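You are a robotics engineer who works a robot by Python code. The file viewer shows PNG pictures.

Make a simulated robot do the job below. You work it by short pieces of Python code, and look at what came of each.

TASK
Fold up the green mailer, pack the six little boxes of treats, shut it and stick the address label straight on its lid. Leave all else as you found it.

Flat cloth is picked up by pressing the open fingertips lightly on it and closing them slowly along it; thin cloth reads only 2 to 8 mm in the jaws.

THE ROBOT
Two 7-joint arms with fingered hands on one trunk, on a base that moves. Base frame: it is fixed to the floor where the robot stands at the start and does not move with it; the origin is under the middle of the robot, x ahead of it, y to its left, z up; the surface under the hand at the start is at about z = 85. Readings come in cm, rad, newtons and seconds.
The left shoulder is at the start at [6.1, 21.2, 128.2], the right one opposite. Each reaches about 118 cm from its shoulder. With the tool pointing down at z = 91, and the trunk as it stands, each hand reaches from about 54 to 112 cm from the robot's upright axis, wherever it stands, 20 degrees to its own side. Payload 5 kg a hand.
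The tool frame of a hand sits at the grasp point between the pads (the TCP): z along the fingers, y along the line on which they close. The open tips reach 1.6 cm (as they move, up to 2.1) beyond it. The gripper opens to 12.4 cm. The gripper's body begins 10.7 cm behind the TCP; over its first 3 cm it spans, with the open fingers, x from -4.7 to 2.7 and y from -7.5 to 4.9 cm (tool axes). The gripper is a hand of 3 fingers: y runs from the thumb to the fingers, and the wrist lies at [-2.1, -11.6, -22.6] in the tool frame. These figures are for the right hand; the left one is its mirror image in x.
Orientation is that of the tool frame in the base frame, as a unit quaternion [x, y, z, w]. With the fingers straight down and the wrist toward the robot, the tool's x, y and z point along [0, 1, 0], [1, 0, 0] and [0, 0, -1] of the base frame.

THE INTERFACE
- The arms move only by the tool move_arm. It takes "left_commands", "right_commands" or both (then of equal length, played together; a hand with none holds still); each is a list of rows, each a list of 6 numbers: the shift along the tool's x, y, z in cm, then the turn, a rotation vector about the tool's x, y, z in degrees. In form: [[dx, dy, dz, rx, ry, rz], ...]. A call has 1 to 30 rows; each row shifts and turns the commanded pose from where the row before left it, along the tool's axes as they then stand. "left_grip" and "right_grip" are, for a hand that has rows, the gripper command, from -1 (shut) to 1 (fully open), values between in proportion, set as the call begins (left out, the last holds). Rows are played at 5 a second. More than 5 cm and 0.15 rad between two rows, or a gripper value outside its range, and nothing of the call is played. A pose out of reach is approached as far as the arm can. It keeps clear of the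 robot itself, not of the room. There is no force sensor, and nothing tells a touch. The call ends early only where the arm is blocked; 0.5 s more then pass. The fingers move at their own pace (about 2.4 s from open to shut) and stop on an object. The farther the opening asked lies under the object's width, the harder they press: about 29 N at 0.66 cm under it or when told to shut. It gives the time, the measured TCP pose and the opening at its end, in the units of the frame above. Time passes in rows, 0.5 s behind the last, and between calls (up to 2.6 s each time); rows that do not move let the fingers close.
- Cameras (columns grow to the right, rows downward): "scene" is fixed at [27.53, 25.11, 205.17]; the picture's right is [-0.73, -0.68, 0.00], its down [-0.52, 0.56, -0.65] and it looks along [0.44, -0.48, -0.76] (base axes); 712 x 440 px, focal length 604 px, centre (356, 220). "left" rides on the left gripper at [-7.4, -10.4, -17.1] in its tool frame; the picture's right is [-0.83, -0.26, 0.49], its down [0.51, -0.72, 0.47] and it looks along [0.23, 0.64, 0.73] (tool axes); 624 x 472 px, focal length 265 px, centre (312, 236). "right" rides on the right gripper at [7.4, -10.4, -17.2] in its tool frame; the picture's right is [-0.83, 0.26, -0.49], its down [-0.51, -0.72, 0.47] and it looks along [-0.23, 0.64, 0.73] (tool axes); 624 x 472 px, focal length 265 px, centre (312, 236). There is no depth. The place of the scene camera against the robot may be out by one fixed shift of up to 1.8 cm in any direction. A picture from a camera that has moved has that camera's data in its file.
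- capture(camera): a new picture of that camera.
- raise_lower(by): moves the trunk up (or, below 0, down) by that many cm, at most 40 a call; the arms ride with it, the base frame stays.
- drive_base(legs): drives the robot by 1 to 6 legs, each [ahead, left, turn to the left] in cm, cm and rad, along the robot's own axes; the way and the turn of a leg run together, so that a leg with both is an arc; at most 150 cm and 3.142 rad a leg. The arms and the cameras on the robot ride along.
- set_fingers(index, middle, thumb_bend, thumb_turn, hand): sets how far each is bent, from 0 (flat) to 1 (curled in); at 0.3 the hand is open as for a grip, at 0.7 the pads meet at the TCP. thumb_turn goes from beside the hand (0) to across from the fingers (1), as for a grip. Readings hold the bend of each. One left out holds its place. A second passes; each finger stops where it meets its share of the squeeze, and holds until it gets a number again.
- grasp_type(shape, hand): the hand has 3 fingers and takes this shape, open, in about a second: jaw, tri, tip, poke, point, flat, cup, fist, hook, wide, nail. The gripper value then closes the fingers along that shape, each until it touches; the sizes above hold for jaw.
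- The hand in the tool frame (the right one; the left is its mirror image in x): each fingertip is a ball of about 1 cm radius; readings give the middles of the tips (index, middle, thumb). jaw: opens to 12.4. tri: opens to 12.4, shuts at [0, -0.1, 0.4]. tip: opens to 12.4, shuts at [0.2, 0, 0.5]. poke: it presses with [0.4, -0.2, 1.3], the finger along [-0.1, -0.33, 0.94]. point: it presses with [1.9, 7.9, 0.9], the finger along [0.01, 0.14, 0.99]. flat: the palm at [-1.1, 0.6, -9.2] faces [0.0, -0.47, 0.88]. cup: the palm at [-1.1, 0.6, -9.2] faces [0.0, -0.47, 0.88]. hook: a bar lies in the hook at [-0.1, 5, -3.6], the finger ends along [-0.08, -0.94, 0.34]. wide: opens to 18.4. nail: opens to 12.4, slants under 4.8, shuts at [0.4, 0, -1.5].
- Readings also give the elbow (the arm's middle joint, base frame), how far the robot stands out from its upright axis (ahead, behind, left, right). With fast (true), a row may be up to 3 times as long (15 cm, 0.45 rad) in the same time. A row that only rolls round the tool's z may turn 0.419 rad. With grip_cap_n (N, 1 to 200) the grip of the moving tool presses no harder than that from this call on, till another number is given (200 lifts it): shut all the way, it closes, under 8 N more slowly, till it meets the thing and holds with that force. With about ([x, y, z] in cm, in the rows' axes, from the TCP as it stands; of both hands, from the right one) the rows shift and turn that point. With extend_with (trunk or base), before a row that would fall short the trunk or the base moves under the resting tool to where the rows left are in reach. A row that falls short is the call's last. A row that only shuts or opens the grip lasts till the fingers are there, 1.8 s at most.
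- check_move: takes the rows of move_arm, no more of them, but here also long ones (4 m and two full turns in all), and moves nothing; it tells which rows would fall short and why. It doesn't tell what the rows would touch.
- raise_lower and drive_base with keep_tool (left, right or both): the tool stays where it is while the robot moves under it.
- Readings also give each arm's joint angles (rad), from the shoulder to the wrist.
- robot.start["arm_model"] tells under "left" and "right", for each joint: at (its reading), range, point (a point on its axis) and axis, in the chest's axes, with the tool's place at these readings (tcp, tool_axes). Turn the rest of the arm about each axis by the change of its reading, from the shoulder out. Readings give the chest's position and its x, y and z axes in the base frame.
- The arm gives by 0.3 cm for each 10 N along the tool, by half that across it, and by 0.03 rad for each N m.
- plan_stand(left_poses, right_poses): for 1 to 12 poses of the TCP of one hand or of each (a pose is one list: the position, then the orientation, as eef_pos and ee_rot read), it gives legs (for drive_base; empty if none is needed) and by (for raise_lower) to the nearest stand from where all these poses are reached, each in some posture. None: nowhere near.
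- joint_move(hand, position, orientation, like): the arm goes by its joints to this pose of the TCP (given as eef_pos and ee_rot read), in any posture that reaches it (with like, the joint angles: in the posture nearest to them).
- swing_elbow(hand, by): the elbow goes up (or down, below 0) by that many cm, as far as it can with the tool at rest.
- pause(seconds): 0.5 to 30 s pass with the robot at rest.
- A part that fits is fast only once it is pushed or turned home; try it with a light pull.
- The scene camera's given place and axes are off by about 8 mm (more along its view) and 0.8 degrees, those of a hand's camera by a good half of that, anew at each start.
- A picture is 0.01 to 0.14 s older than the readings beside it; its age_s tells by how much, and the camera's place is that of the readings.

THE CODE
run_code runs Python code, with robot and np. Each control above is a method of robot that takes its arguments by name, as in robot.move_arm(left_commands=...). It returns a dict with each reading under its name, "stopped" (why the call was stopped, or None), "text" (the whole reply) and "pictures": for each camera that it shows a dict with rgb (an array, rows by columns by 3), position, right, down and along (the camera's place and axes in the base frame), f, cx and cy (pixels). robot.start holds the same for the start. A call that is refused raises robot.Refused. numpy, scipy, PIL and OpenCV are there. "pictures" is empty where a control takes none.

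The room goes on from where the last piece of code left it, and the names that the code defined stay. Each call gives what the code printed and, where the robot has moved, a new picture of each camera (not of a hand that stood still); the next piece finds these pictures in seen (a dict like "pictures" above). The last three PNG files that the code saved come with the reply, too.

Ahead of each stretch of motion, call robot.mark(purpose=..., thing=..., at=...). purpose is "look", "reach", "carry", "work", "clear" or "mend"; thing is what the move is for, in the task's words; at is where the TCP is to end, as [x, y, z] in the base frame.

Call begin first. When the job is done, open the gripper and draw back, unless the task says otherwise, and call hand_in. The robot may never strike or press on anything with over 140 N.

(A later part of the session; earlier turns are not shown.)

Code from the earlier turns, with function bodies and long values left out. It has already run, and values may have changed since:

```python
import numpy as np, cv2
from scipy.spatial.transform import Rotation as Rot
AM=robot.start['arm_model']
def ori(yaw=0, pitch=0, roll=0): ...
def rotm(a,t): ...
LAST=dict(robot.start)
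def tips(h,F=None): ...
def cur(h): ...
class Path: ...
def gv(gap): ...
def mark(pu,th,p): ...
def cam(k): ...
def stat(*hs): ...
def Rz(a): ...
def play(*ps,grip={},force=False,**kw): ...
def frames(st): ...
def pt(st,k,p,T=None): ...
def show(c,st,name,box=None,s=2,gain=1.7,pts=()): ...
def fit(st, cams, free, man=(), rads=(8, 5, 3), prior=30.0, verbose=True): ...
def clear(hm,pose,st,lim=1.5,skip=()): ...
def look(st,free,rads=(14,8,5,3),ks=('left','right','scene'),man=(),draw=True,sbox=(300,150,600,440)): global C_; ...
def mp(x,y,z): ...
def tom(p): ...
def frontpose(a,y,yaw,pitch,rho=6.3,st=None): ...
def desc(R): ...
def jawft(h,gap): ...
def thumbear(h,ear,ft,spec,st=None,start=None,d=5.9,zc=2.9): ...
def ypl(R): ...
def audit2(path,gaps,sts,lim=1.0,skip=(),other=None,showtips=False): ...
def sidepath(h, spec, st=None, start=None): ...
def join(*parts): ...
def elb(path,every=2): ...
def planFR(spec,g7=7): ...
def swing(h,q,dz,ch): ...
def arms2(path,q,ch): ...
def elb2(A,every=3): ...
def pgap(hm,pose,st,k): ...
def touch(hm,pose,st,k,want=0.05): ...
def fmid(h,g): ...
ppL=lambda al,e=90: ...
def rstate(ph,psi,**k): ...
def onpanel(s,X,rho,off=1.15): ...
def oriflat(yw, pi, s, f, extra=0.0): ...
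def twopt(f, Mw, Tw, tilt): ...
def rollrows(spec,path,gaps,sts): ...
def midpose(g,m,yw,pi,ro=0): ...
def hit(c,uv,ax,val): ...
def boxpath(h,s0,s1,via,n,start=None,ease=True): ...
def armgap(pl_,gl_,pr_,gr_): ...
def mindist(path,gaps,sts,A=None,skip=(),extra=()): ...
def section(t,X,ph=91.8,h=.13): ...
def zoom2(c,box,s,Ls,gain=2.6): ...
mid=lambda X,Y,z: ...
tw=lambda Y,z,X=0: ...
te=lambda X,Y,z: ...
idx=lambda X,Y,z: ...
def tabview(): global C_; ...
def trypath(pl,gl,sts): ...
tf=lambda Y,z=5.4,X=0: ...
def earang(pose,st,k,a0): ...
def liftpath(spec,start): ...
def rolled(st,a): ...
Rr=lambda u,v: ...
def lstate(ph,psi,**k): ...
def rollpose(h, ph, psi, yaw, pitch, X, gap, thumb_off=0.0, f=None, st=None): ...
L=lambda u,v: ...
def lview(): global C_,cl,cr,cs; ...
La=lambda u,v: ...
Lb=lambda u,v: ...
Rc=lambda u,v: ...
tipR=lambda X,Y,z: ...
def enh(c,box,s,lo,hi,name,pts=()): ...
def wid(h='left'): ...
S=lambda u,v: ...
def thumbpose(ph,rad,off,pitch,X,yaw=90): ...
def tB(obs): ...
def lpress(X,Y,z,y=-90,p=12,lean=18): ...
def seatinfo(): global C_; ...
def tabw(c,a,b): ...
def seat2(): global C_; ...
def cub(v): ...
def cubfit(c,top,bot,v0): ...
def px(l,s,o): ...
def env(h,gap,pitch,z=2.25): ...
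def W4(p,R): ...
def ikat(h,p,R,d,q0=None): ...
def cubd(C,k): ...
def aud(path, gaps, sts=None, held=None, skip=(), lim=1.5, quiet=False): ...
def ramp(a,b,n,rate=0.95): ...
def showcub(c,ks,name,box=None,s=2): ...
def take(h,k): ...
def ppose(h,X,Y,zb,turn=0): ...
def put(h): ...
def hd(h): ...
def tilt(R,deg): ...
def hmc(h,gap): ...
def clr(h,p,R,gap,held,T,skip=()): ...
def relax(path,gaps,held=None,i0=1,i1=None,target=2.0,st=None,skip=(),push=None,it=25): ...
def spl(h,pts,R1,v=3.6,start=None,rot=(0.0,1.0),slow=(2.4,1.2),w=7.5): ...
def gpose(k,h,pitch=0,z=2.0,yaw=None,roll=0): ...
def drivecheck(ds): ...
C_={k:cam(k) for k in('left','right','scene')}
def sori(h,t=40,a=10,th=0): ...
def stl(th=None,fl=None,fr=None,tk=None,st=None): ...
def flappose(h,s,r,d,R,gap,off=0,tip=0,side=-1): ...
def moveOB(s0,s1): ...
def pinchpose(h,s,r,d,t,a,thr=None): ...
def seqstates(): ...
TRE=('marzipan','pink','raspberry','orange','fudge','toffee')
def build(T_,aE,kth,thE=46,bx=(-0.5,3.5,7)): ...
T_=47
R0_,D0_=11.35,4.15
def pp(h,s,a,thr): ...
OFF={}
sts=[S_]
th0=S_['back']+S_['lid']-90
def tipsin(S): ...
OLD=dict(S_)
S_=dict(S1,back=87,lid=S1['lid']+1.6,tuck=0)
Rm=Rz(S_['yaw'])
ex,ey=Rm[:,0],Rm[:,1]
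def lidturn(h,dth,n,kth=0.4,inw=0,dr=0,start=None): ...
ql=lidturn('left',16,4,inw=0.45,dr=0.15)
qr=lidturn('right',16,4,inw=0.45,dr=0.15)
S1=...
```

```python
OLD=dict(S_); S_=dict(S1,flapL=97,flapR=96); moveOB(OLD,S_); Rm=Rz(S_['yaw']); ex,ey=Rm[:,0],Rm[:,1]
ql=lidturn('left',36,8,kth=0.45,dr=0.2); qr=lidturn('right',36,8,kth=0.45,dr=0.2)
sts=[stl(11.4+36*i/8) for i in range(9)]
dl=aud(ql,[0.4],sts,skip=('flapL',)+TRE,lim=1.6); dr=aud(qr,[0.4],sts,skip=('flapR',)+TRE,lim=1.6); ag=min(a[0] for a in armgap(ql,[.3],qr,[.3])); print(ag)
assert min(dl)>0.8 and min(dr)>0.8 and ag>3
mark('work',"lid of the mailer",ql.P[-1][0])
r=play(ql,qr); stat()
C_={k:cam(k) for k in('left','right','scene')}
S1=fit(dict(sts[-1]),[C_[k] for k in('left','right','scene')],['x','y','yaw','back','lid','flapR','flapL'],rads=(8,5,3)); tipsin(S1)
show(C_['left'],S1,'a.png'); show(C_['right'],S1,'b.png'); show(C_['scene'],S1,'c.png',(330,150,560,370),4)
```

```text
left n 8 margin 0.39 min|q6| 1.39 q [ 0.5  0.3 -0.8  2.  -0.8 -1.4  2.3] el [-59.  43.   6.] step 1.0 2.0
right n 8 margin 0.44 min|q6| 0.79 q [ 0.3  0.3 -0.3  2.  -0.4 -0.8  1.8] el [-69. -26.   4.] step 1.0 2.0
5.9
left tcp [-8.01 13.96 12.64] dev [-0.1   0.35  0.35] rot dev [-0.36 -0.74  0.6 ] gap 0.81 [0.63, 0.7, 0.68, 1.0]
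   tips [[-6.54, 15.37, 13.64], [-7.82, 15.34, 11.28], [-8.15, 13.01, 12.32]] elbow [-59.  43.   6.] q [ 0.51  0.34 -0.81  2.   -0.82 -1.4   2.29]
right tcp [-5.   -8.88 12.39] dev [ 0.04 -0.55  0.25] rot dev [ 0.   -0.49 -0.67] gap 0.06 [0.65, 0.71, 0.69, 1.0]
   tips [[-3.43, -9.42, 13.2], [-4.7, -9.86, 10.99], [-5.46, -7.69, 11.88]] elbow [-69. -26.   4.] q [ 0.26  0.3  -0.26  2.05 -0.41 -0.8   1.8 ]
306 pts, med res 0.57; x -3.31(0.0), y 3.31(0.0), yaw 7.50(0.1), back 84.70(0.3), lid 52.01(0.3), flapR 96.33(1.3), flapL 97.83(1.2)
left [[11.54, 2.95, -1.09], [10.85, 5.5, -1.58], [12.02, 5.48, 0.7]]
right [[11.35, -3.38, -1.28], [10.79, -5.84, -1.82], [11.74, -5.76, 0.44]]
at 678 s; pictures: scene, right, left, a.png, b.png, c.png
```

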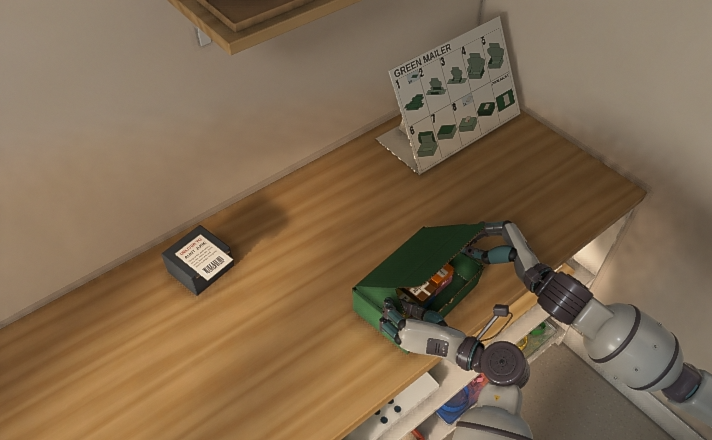

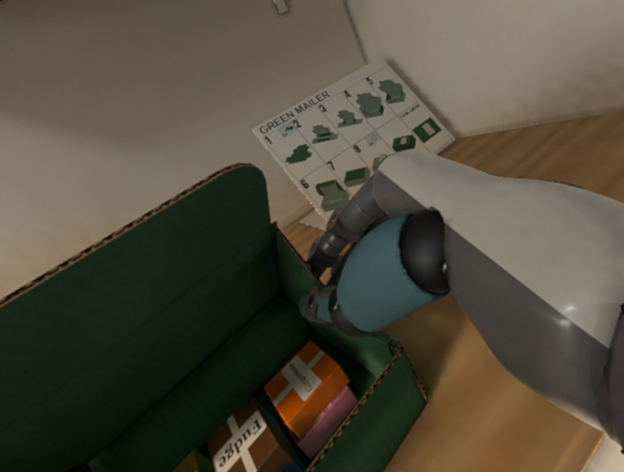

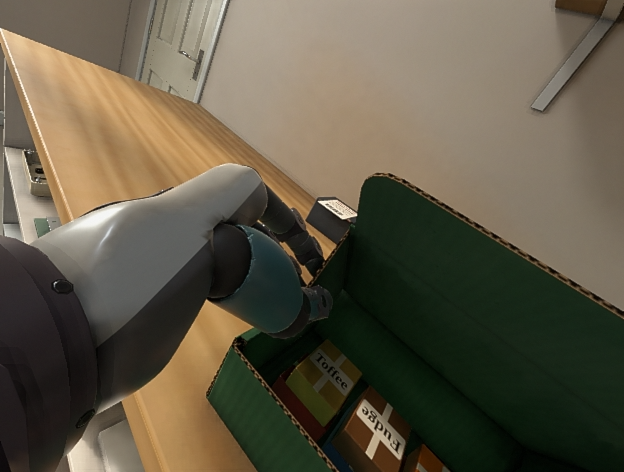

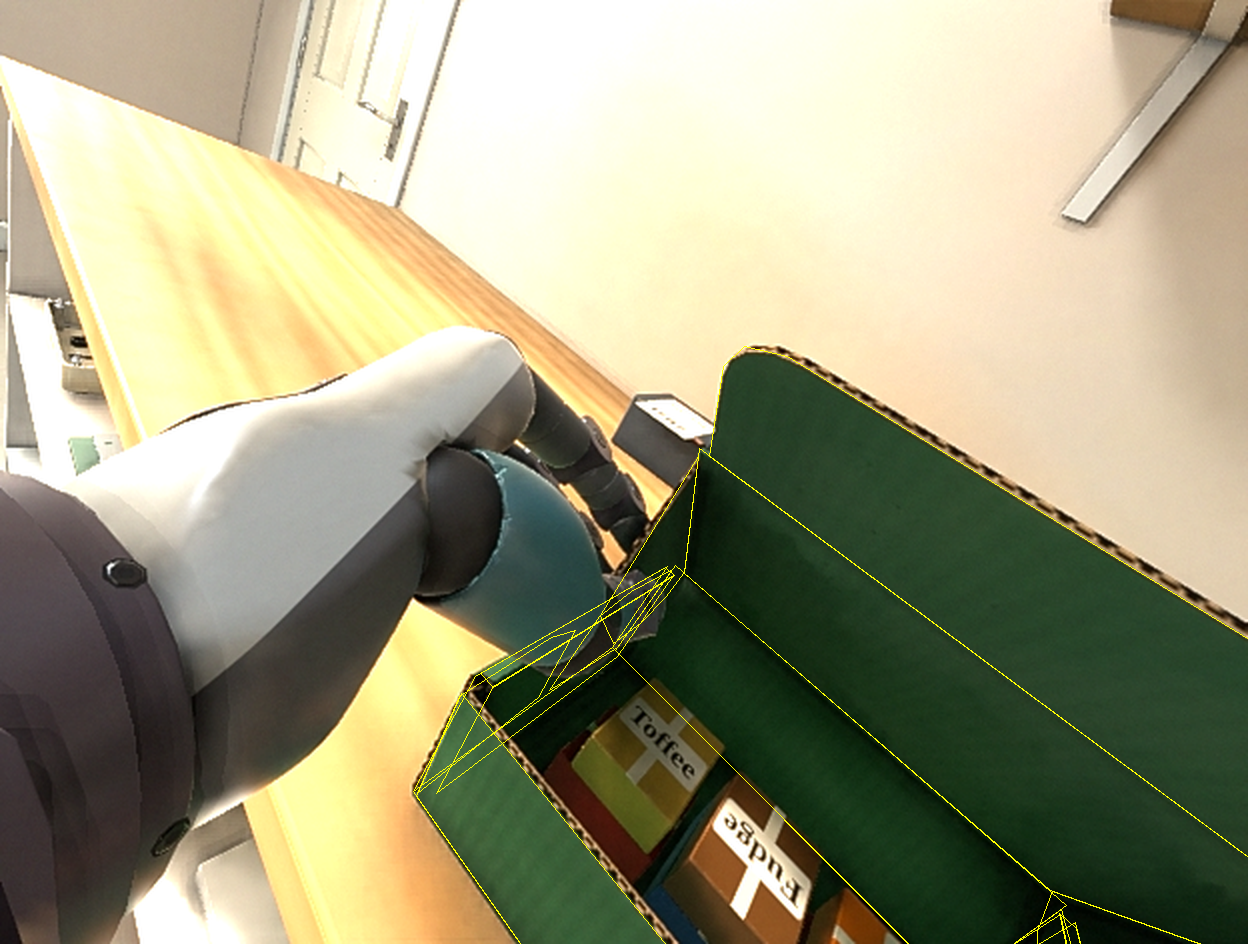

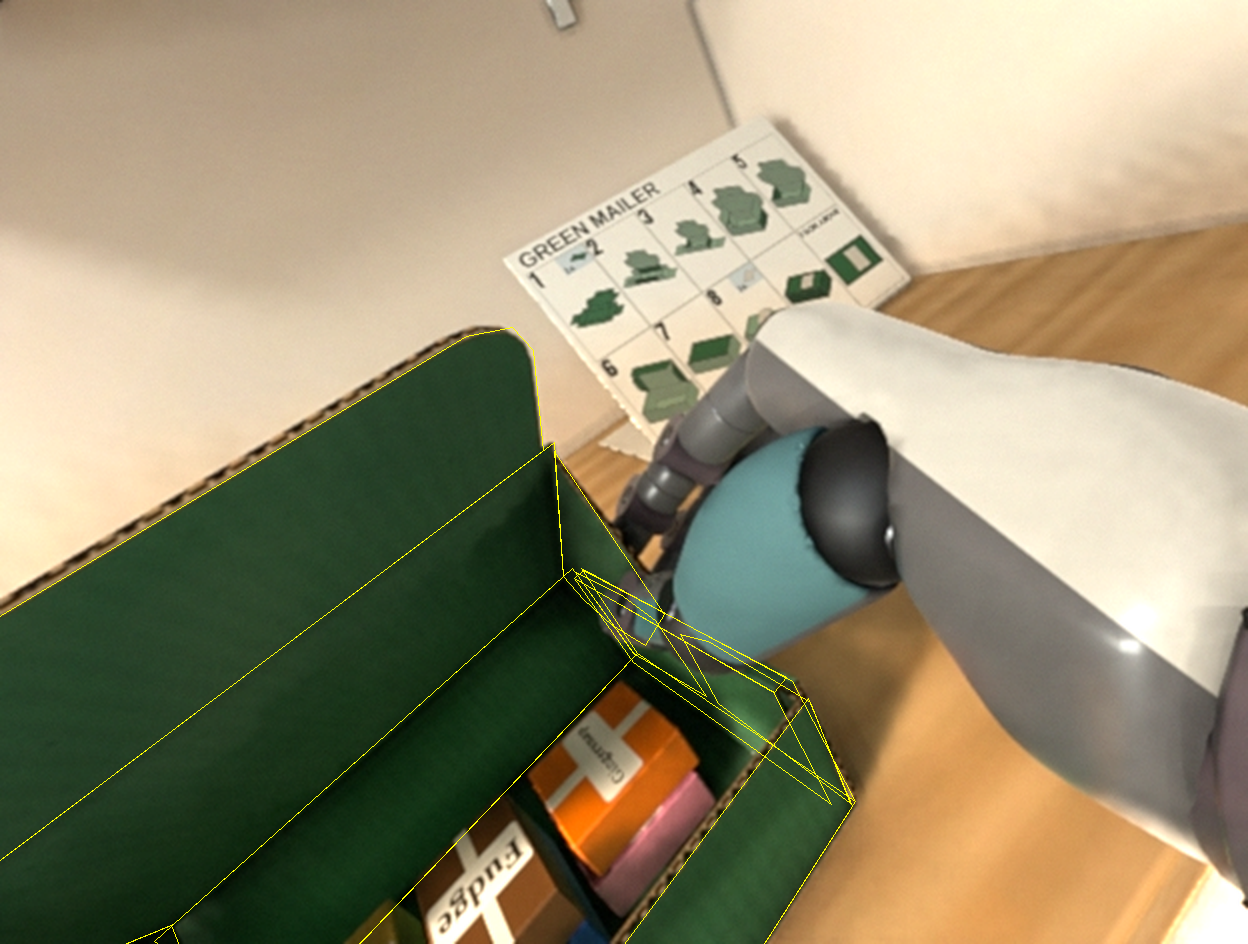

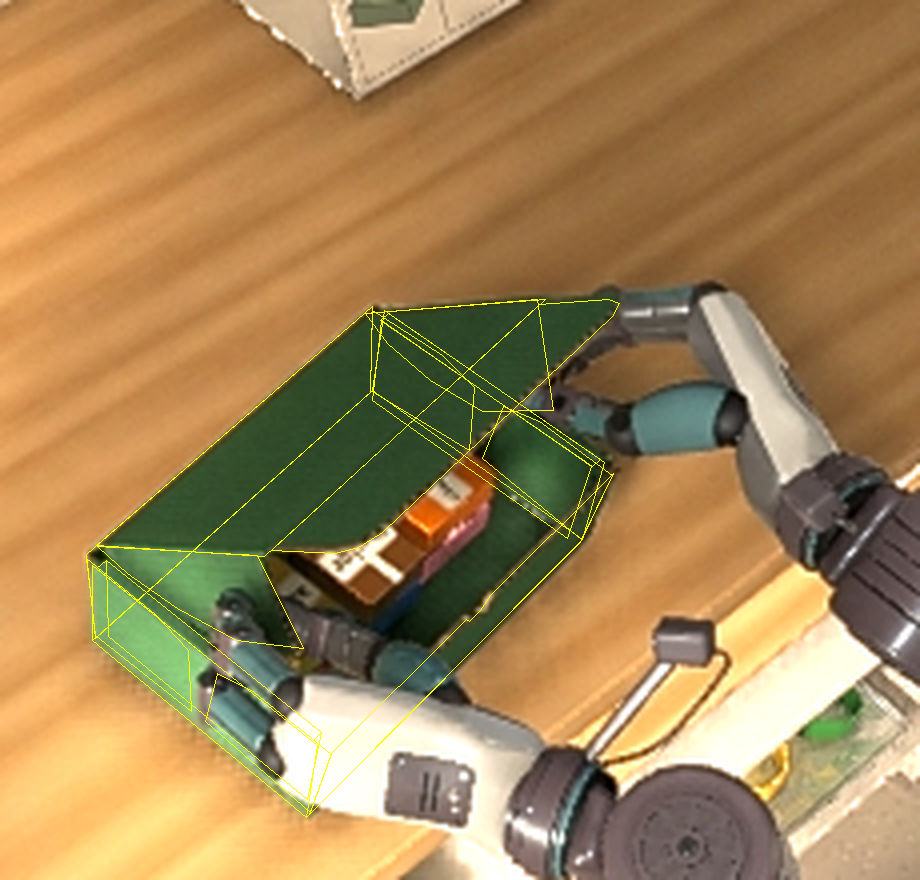

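```python
OLD=dict(S_); S_=dict(S1,flapL=91,flapR=91,back=85.5,lid=51.2); moveOB(OLD,S_); Rm=Rz(S_['yaw']); ex,ey=Rm[:,0],Rm[:,1]
def tori(h,p,tl,yaw=0):
    sy=1 if h=='left' else -1
    return Rz(S_['yaw']+yaw)@rotm([0,-1,0],np.radians(p))@rotm([1,0,0],-sy*np.radians(tl))@ori(0,0)
def forkpose(h,s,d,Y,p,tl):
    R=tori(h,p,tl); return pt(s,'tuck',(32+d,Y))-R@np.array([0,0,0.4]),R
print(np.array(AM['right']['range']).round(2).tolist())
for h in('right','left'):
  for tl in(-30,-15,0,15,30,45):
    sy=1 if h=='left' else -1; q=np.array(LAST[h+'_joint angles']); out=[]
    for th,tk,p in((46,0,60),(44,20,70),(41,50,82),(39,80,92),(37,100,96),(40,102,70),(45,102,45),(72,102,40)):
        s=stl(th,tk=tk); P=forkpose(h,s,3.8,sy*2,p,tl); o=ikat(h,*P,0,q); q=o[0]; out.append('%.2f/%.1f/%d,%d'%(o[2],q[5],o[3][1],o[3][2]))
    print(h,tl,out)
```

```text
[[-1.15, 2.97], [-0.4, 2.57], [-2.57, 2.57], [0.03, 2.51], [-2.86, 2.86], [-2.01, 2.01], [-3.0, 3.0]]
right -30 ['0.42/-1.2/-25,6', '0.49/-1.1/-26,6', '0.63/-1.2/-26,5', '0.72/-1.3/-25,6', '0.68/-1.3/-24,6', '0.60/-1.0/-23,4', '0.45/-1.1/-19,4', '0.49/-1.1/-20,3']
right -15 ['0.34/-1.0/-31,7', '0.41/-0.9/-30,6', '0.55/-0.9/-29,5', '0.72/-1.0/-28,6', '0.77/-1.1/-27,6', '0.52/-0.7/-23,4', '0.37/-1.0/-23,4', '0.41/-1.0/-24,4']
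right 0 ['0.32/-0.8/-36,10', '0.39/-0.6/-33,7', '0.53/-0.5/-29,5', '0.67/-0.8/-30,6', '0.59/-0.9/-30,6', '0.50/-0.2/-20,3', '0.35/-0.9/-35,9', '0.39/-0.9/-35,9']
right 15 ['0.35/-0.5/-41,13', '0.43/-0.2/-32,7', '0.26/0.5/-6,2', '0.13/0.8/0,4', '0.11/0.9/0,4', '0.53/-0.0/-26,4', '0.39/-0.7/-45,19', '0.43/-0.7/-45,18']
right 30 ['0.44/-0.2/-43,14', '0.52/0.1/-32,7', '0.53/0.5/-18,2', '0.39/0.8/-12,2', '0.36/0.9/-11,2', '0.62/0.3/-26,4', '0.47/-0.4/-49,24', '0.52/-0.4/-49,23']
right 45 ['0.58/0.2/-42,13', '0.65/0.4/-35,8', '0.73/0.7/-27,5', '0.63/0.9/-23,4', '0.60/1.0/-21,4', '0.76/0.5/-31,7', '0.61/0.0/-47,19', '0.65/0.0/-46,18']
left -30 ['0.16/-1.9/34,13', '0.16/-1.9/34,13', '0.14/-1.9/34,13', '0.10/-1.9/33,13', '0.08/-1.9/33,13', '0.21/-1.8/34,12', '0.20/-1.8/32,11', '0.21/-1.8/32,9']
left -15 ['0.35/-1.7/39,12', '0.36/-1.6/40,12', '0.35/-1.7/40,12', '0.31/-1.7/39,12', '0.29/-1.7/38,13', '0.42/-1.6/39,11', '0.38/-1.6/37,10', '0.39/-1.6/37,9']
left 0 ['0.46/-1.4/45,13', '0.53/-1.4/45,12', '0.59/-1.4/45,12', '0.55/-1.5/44,12', '0.52/-1.5/44,13', '0.63/-1.3/45,11', '0.49/-1.4/43,11', '0.53/-1.4/43,9']
left 15 ['0.41/-1.2/51,15', '0.48/-1.1/51,14', '0.61/-1.1/50,13', '0.76/-1.2/49,13', '0.76/-1.2/48,13', '0.58/-1.1/49,12', '0.44/-1.2/48,12', '0.48/-1.2/49,11']
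left 30 ['0.41/-0.9/56,17', '0.48/-0.9/55,15', '0.61/-0.9/54,14', '0.70/-1.0/53,14', '0.63/-1.1/52,14', '0.59/-0.8/53,12', '0.44/-0.9/54,14', '0.49/-0.9/53,13']
left 45 ['0.48/-0.7/58,18', '0.55/-0.6/57,16', '0.42/-0.7/56,15', '0.29/-0.9/55,16', '0.24/-0.9/54,16', '0.51/-0.6/55,13', '0.50/-0.6/57,16', '0.55/-0.6/56,14']
at 678 s; pictures: none, as the robot has not moved
```

```python
def backpose(off,Y=3.5,z=5.3,gap=10):
    R=sori('left',40,10); return pt(S_,'back',(8.15+z,Y,-(1.17+off)))-R@jawft('left',gap)[2],R
pK,RK=backpose(0.25); print(tom(pK),clear(hmc('left',10),(pK,RK),S_,1.5),clear(hmc('left',10),(pK,RK),stl(36),1.5))
p0,R0=cur('left')
pl=Path('left').to(p0+Rm@[-3.6,0.6,0.8],R0,n=2)
p2=spl('left',[p0+Rm@[-3.6,6,1.5],mp(3,21.5,12),mp(14,18.5,9.5),pK+Rm@[1.6,6,1.5],pK+Rm@[0.9,0.5,0.2],pK],RK,start=pl.P[-1],rot=(0.08,0.55),v=3.6,slow=(2.2,1.0)); pl.P+=p2.P[1:]
gl=ramp(0.6,10,len(pl.P)); relax(pl,gl,None,2,-4,1.5,push=ey,skip=TRE); dl=aud(pl,gl,lim=1.3,skip=TRE)
pF,RF=forkpose('right',stl(44),3.8,1.0,62,-12); p0,R0=cur('right')
pr=Path('right').to(p0+Rm@[-3.6,-0.6,0.8],R0,n=2)
p2=spl('right',[p0+Rm@[-4.5,-4,3],pF+Rm@[-1.8,-17.5,-1.5]],RF,start=pr.P[-1],rot=(0.0,1),v=3.0,slow=(2.2,1.5)); pr.P+=p2.P[1:]
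gr=ramp(0.6,5,len(pr.P)); relax(pr,gr,None,2,-1,1.5,push=-ey,skip=TRE); dr=aud(pr,gr,lim=1.3,skip=TRE)
print([a[0] for a in armgap(pl,gl,pr,gr)]); print(np.array([tom(p) for p,R in pl.P]).round(1).tolist()); print(np.array([tom(p) for p,R in pr.P]).round(1).tolist())
```

```text
[15.92  2.71  5.41] back/thumb2 0.2 back/thumb3 0.2 back/thumbT 0.3 lid/thumb2 0.3 lid/thumb3 0.3 back/thumb2 0.2 back/thumb3 0.2 back/thumbT 0.3 lid/thumb2 0.3 lid/thumb3 0.3
  0    flapL/indexT -0.9
  1    flapL/indexT -0.6
  18    back/thumb2 1.2 lid/thumb2 1.2
  19    back/thumb2 1.0 lid/thumb2 1.1
  20    back/thumb2 0.1 lid/thumb2 0.3
left n 20 margin 0.32 min|q6| 0.09 q [ 1.4  0.5 -1.6  1.1  2.  -0.2  0.4] el [-33.  50.  34.] step 3.6 7.4
  0    flapR/indexT -0.8
  1    flapR/indexT -0.1
right n 12 margin 0.33 min|q6| 0.74 q [ 0.3  0.7 -0.4  2.2 -0.9 -0.7  1.2] el [-68. -41.  12.] step 2.3 7.3
[5.9, 6.5, 9.0, 10.6, 14.3, 18.1, 21.3, 24.4, 27.4, 30.4, 32.7, 34.4, 36.3, 37.8, 37.7, 36.1, 34.2, 31.9, 29.9, 28.6, 27.7]
[[-3.2, 10.8, 12.3], [-5.0, 11.1, 12.7], [-7.1, 12.6, 13.2], [-7.2, 14.7, 13.6], [-6.6, 17.4, 13.8], [-5.0, 19.2, 13.5], [-3.1, 20.2, 13.2], [-1.3, 20.9, 12.8], [0.6, 21.4, 12.5], [2.5, 21.5, 12.1], [4.4, 21.3, 11.7], [6.5, 20.9, 11.3], [8.8, 20.3, 10.8], [11.9, 19.4, 10.2], [14.8, 17.8, 9.1], [16.5, 14.8, 8.3], [17.4, 11.4, 7.5], [17.4, 8.0, 6.7], [17.1, 5.2, 6.1], [16.8, 3.3, 5.6], [15.9, 2.7, 5.4]]
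[[-3.2, -11.3, 12.1], [-5.0, -11.6, 12.5], [-7.1, -12.6, 13.0], [-7.3, -13.4, 13.5], [-7.4, -14.0, 13.9], [-7.6, -14.8, 14.4], [-7.7, -15.3, 15.1], [-7.7, -15.6, 15.9], [-7.7, -15.9, 16.7], [-7.6, -16.1, 17.6], [-7.5, -16.2, 18.5], [-7.4, -16.3, 19.5], [-7.1, -16.4, 20.9]]
at 678 s; pictures: none, as the robot has not moved
```

```python
def backpose(off,Y=3.5,z=5.3,gap=10,t=60,a=8):
    R=sori('left',t,a); return pt(S_,'back',(8.15+z,Y,-(1.17+off)))-R@jawft('left',gap)[2],R
pK,RK=backpose(0.45); print(tom(pK),clear(hmc('left',10),(pK,RK),S_,1.5),'|',clear(hmc('left',10),(pK,RK),stl(28),2.5))
p0,R0=cur('left')
pl=Path('left').wait(1).to(p0+Rm@[-3.6,0.6,0.8],R0,n=2)
p2=spl('left',[p0+Rm@[-3.4,5.5,1.5],mp(3,19.5,12.5),mp(14,16.5,10.5),pK+Rm@[1.6,5,2],pK+Rm@[0.8,0.5,0.4],pK],RK,start=pl.P[-1],rot=(0.08,0.55),v=3.6,slow=(2.2,1.0)); pl.P+=p2.P[1:]
gl=ramp(0.6,10,len(pl.P)); relax(pl,gl,None,3,-4,1.5,push=ey,skip=TRE); dl=aud(pl,gl,lim=1.3,skip=TRE)
p0,R0=cur('right')
pr=Path('right').wait(1).to(p0+Rm@[-3.6,-0.6,0.8],R0,n=2)
p2=spl('right',[p0+Rm@[-4.5,-4,3],pF+Rm@[-1.8,-17.5,-1.5]],RF,start=pr.P[-1],rot=(0.0,1),v=3.0,slow=(2.2,1.5)); pr.P+=p2.P[1:]
gr=ramp(0.6,5,len(pr.P)); relax(pr,gr,None,3,-1,1.5,push=-ey,skip=TRE); dr=aud(pr,gr,lim=1.3,skip=TRE)
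for th in (30,38): print(th,np.round(aud(pl,gl,[stl(th)],quiet=True,skip=TRE),1)[3:],np.round(aud(pr,gr,[stl(th)],quiet=True,skip=TRE),1)[3:])
```

```text
[16.14  2.85  5.47] back/thumb2 0.1 back/thumb3 0.1 lid/thumb2 0.1 lid/thumb3 0.1 back/thumbT 0.5 | back/thumb2 0.1 back/thumb3 0.1 lid/thumb2 0.1 lid/thumb3 0.1 back/thumbT 0.5 flapL/wrist 1.7 lid/wrist 1.7 lid/thumbT 1.9
  0    flapL/indexT -0.9
  1    flapL/indexT -1.0
  2    flapL/indexT -0.2
  20    back/thumb2 0.9 lid/thumb2 0.9
  21    back/thumb2 0.1 lid/thumb2 0.1
left n 21 margin 0.33 min|q6| 0.72 q [ 1.3  0.4 -1.2  1.2  0.9 -0.7  0.9] el [-35.  48.  28.] step 3.5 7.3
  0    flapR/indexT -0.8
  1    flapR/indexT -0.4
  2    flapR/indexT 0.3
right n 13 margin 0.33 min|q6| 0.74 q [ 0.3  0.7 -0.4  2.2 -0.9 -0.7  1.2] el [-68. -41.  12.] step 2.1 7.3
left n 21 margin 0.33 min|q6| 0.72 q [ 1.3  0.4 -1.2  1.2  0.9 -0.7  0.9] el [-35.  48.  28.] step 3.5 7.3
right n 13 margin 0.33 min|q6| 0.74 q [ 0.3  0.7 -0.4  2.2 -0.9 -0.7  1.2] el [-68. -41.  12.] step 2.1 7.3
30 [2.1 3.7 3.8 3.9 4.  4.1 4.4 4.6 5.  5.2 5.4 5.3 3.9 1.9 1.5 1.8 1.4 0.9
 0.1] [2.2 3.  3.3 3.4 3.8 4.4 5.1 5.3 5.4 5.4 4.6]
left n 21 margin 0.33 min|q6| 0.72 q [ 1.3  0.4 -1.2  1.2  0.9 -0.7  0.9] el [-35.  48.  28.] step 3.5 7.3
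right n 13 margin 0.33 min|q6| 0.74 q [ 0.3  0.7 -0.4  2.2 -0.9 -0.7  1.2] el [-68. -41.  12.] step 2.1 7.3
38 [1.5 2.7 3.3 3.4 3.6 3.9 4.3 4.6 5.  5.2 5.4 5.3 3.9 1.9 1.5 1.8 1.4 0.9
 0.1] [1.5 2.8 3.3 3.4 3.8 4.  4.2 4.5 4.4 3.7 3.2]
at 678 s; pictures: none, as the robot has not moved
```

```python
pl.P=pl.P[:-1]
mark('reach',"front tuck of the mailer's lid",pF)
r=play(pl,pr,grip={'left':gv(10),'right':gv(5)},grip_cap_n=10); stat()
C_={k:cam(k) for k in('left','right','scene')}
S1=fit(dict(S_),[C_[k] for k in('left','right','scene')],['x','y','yaw','lid','back','tuck','front'],rads=(12,8,5,3))
show(C_['left'],S1,'a.png'); show(C_['right'],S1,'b.png'); show(C_['scene'],S1,'c.png',(330,150,560,370),4)
```

```text
left tcp [13.19  8.8   6.05] dev [ 0.13 -0.17  0.11] rot dev [-0.24 -0.34 -0.06] gap 9.85 [0.38, 0.38, 0.39, 0.99]
   tips [[19.13, 7.83, 6.09], [19.03, 9.96, 4.87], [7.06, 8.72, 5.73]] elbow [-34.  47.  28.] q [ 1.26  0.45 -1.16  1.22  0.96 -0.72  0.9 ]
right tcp [ -8.2  -14.07  20.92] dev [-0.   -0.17  0.05] rot dev [-0.04 -0.08 -0.1 ] gap 4.95 [0.54, 0.54, 0.54, 1.0]
   tips [[-6.07, -13.13, 23.68], [-6.23, -15.59, 23.99], [-9.54, -14.31, 17.58]] elbow [-68. -41.  12.] q [ 0.3   0.68 -0.44  2.18 -0.85 -0.74  1.25]
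235 pts, med res 0.38; x -3.34(0.0), y 3.35(0.0), yaw 7.63(0.1), lid 54.74(0.4), back 84.09(0.3), tuck -80.40(1.4), front 81.84(0.4)
at 685 s; pictures: scene, right, left, a.png, b.png, c.png
```

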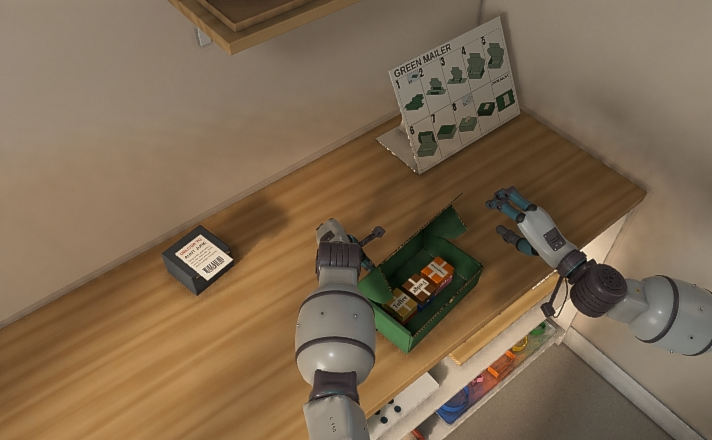

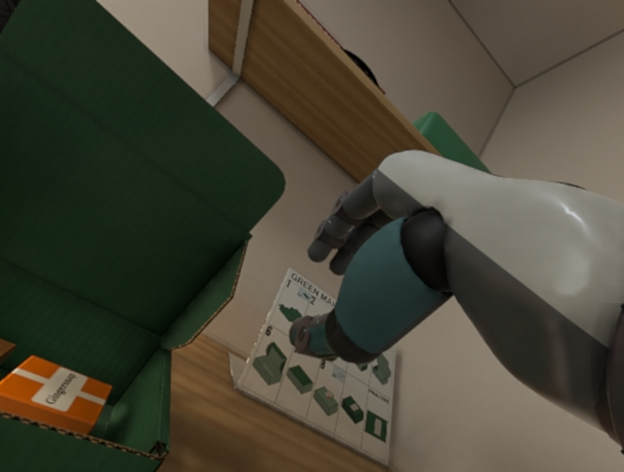

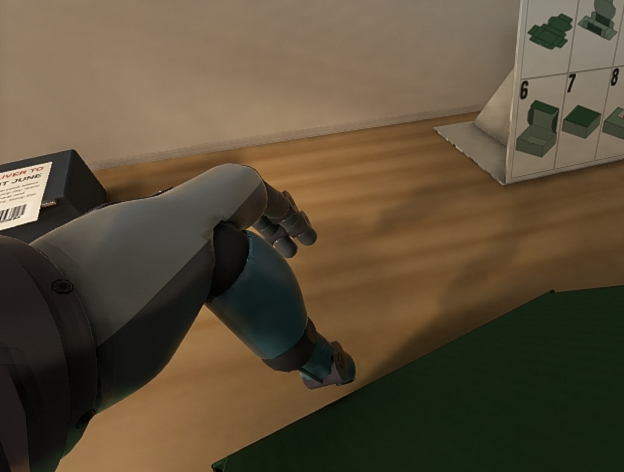

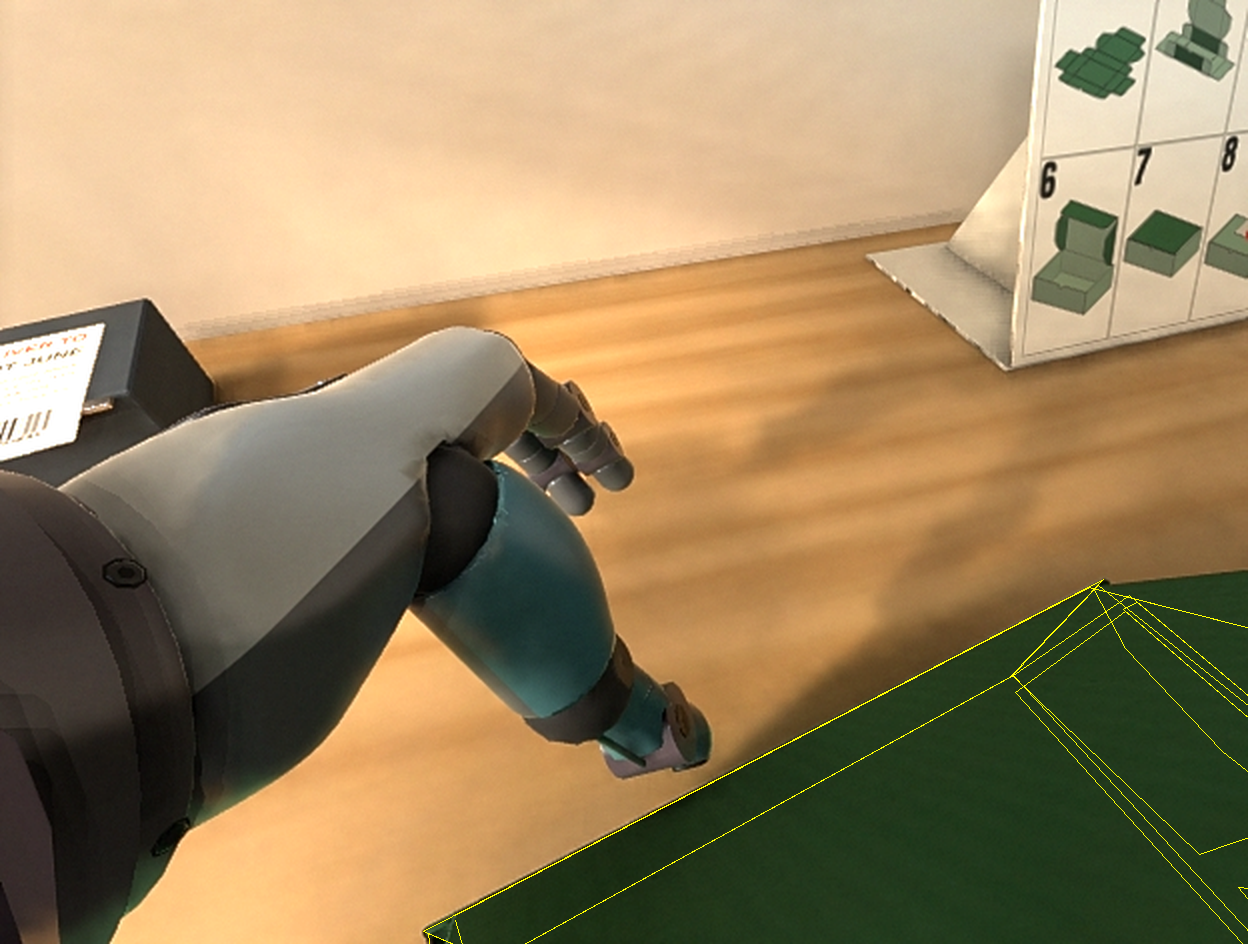

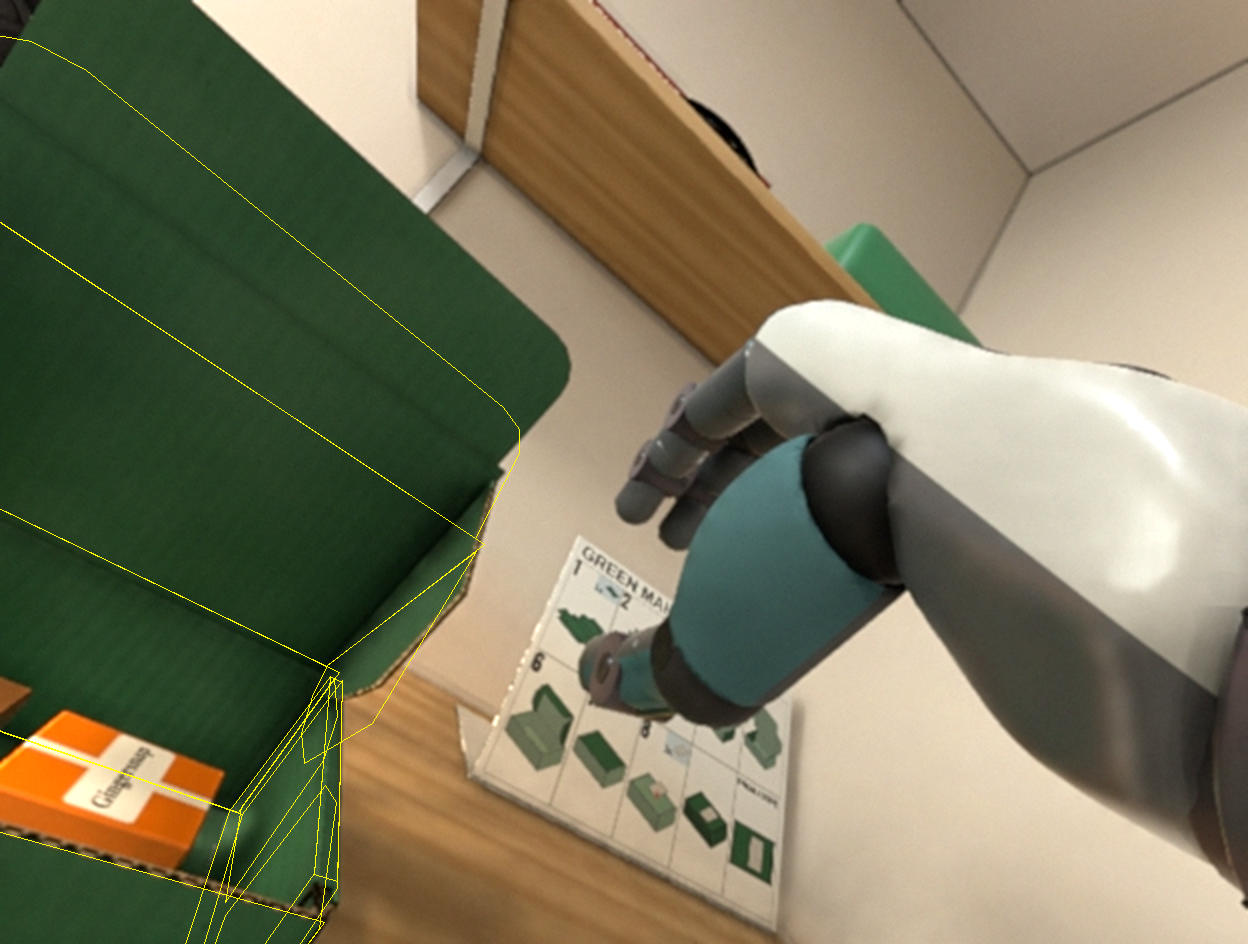

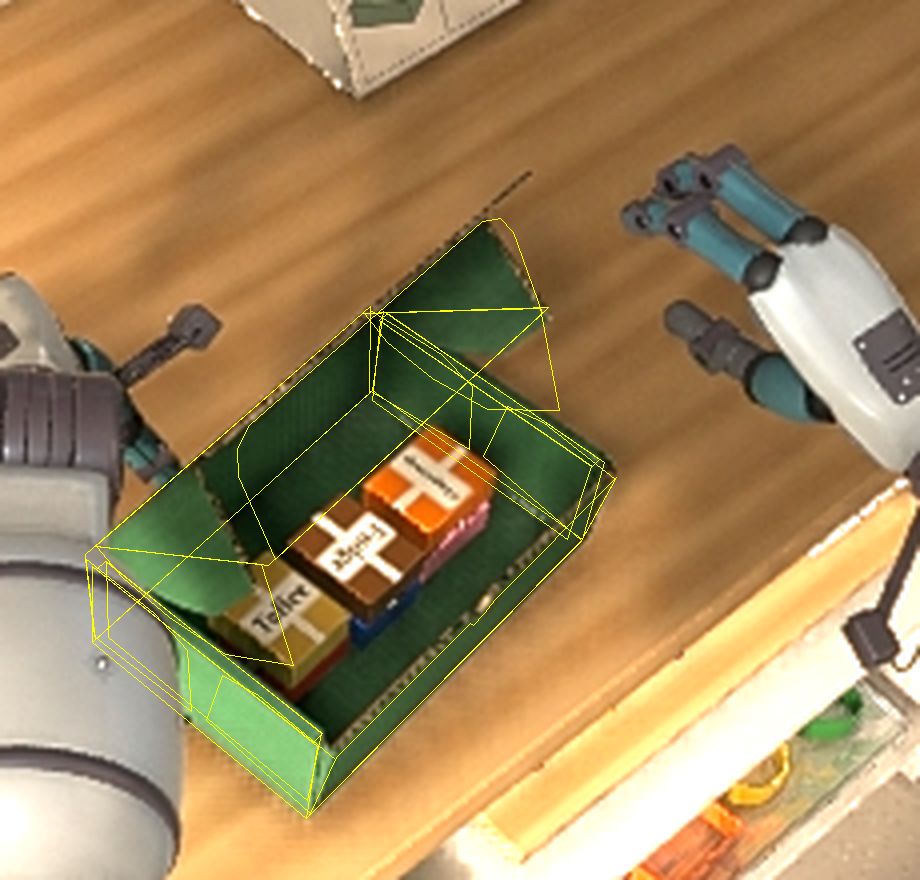

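```python
import inspect
C_={k:cam(k) for k in('left','right','scene')}
for k,n in(('left','a.png'),('right','b.png')): show(C_[k],None,n,s=2,gain=1.5)
show(C_['scene'],None,'c.png',(300,130,620,440),4,gain=1.4)
```

```text
at 685 s; pictures: a.png, b.png, c.png
```

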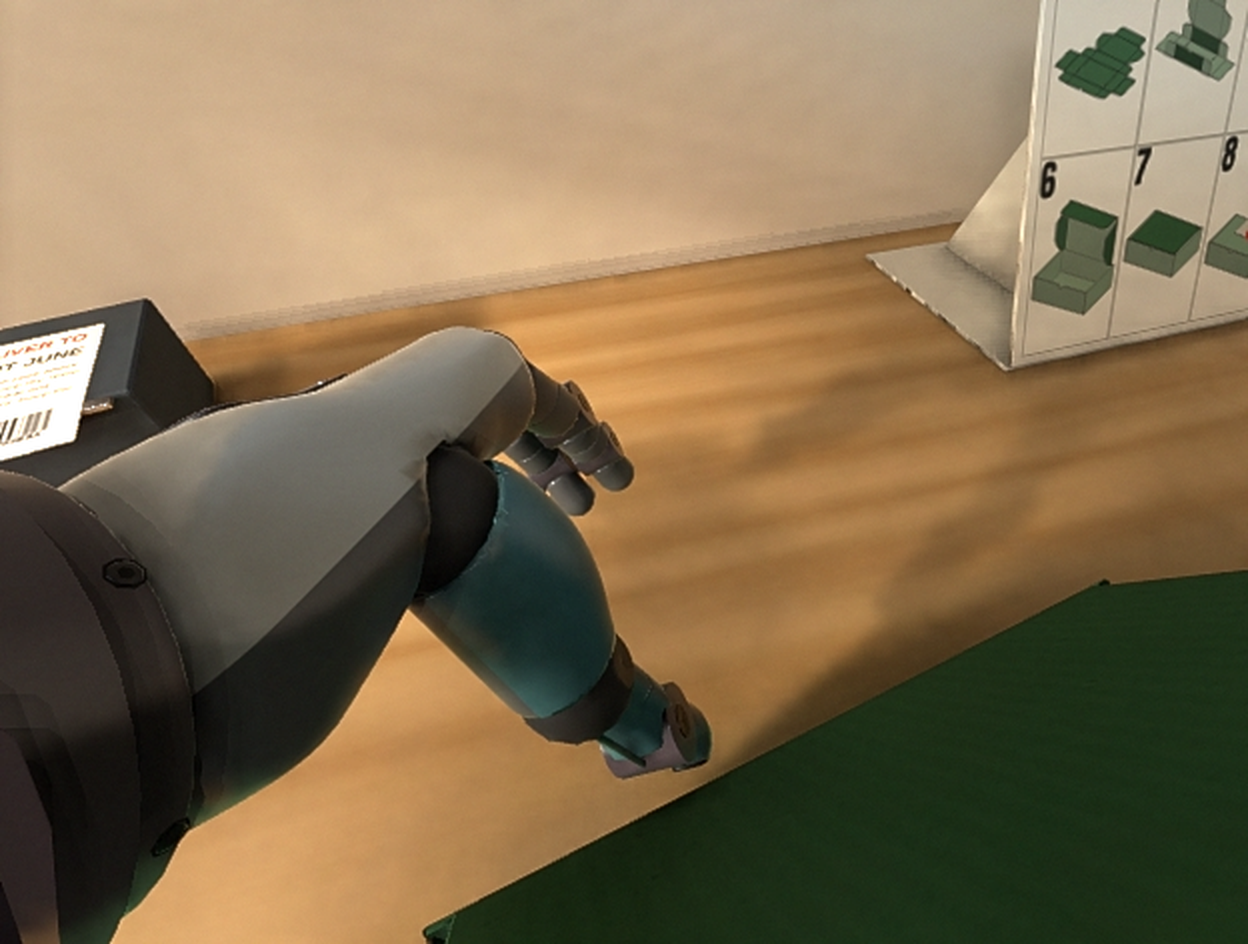

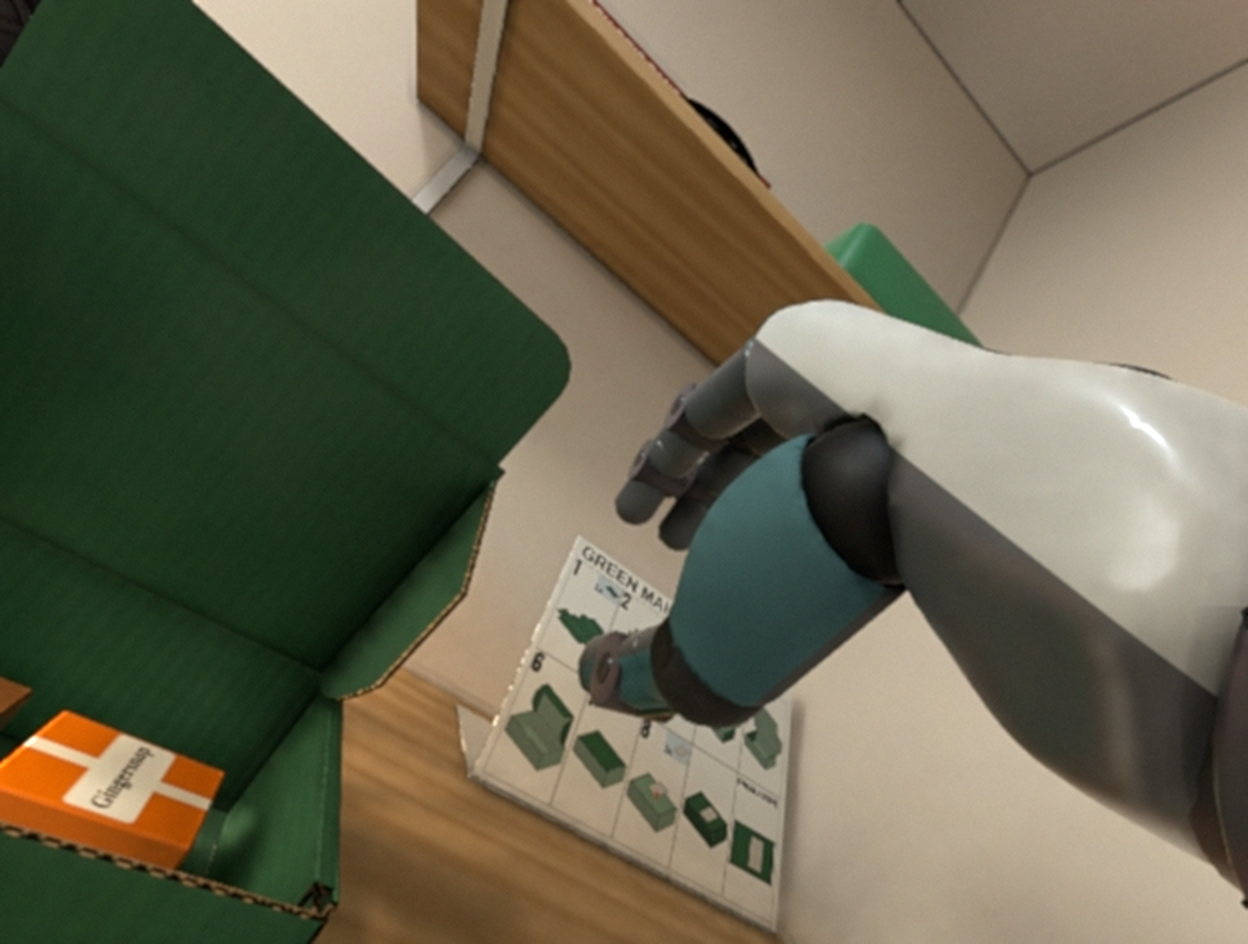

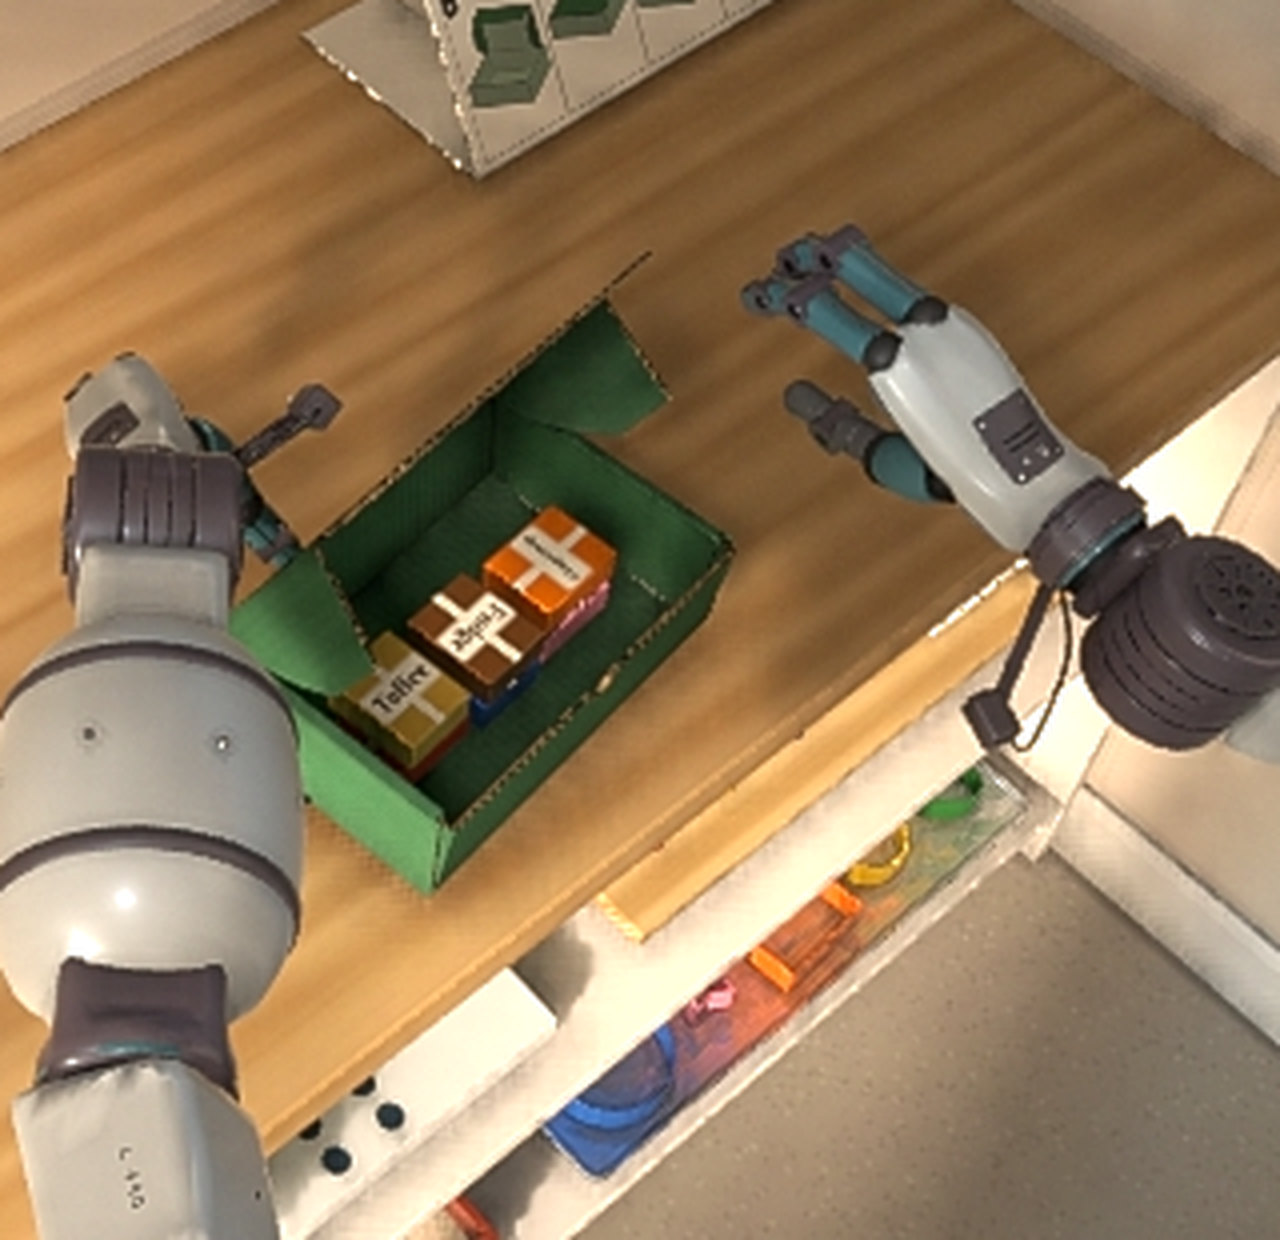

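```python
s0=stl(28,fl=80,fr=70,tk=0)
S1=fit(s0,[C_['right'],C_['scene'],C_['left']],['lid','flapL','flapR'],rads=(14,8,5,3))
S1=fit(S1,[C_['right'],C_['scene'],C_['left']],['lid','flapL','flapR','x','y','yaw','back','front'],rads=(5,3))
print('theta',S1['back']+S1['lid']-90)
show(C_['right'],S1,'b.png',(0,100,330,472),3,gain=2.2)
show(C_['scene'],S1,'c.png',(340,180,500,360),7,gain=1.6)
enh(C_['right'],(120,220,280,400),6,0,130,'a.png')
```

```text
206 pts, med res 0.92; lid 29.38(0.3), flapL 85.10(2.1), flapR 86.85(0.4)
243 pts, med res 0.47; lid 32.48(0.5), flapL 86.36(2.2), flapR 86.75(0.4), x -3.37(0.0), y 3.35(0.0), yaw 7.68(0.1), back 83.82(0.4), front 81.87(0.4)
theta 26.30300432549359
at 685 s; pictures: b.png, c.png, a.png
```

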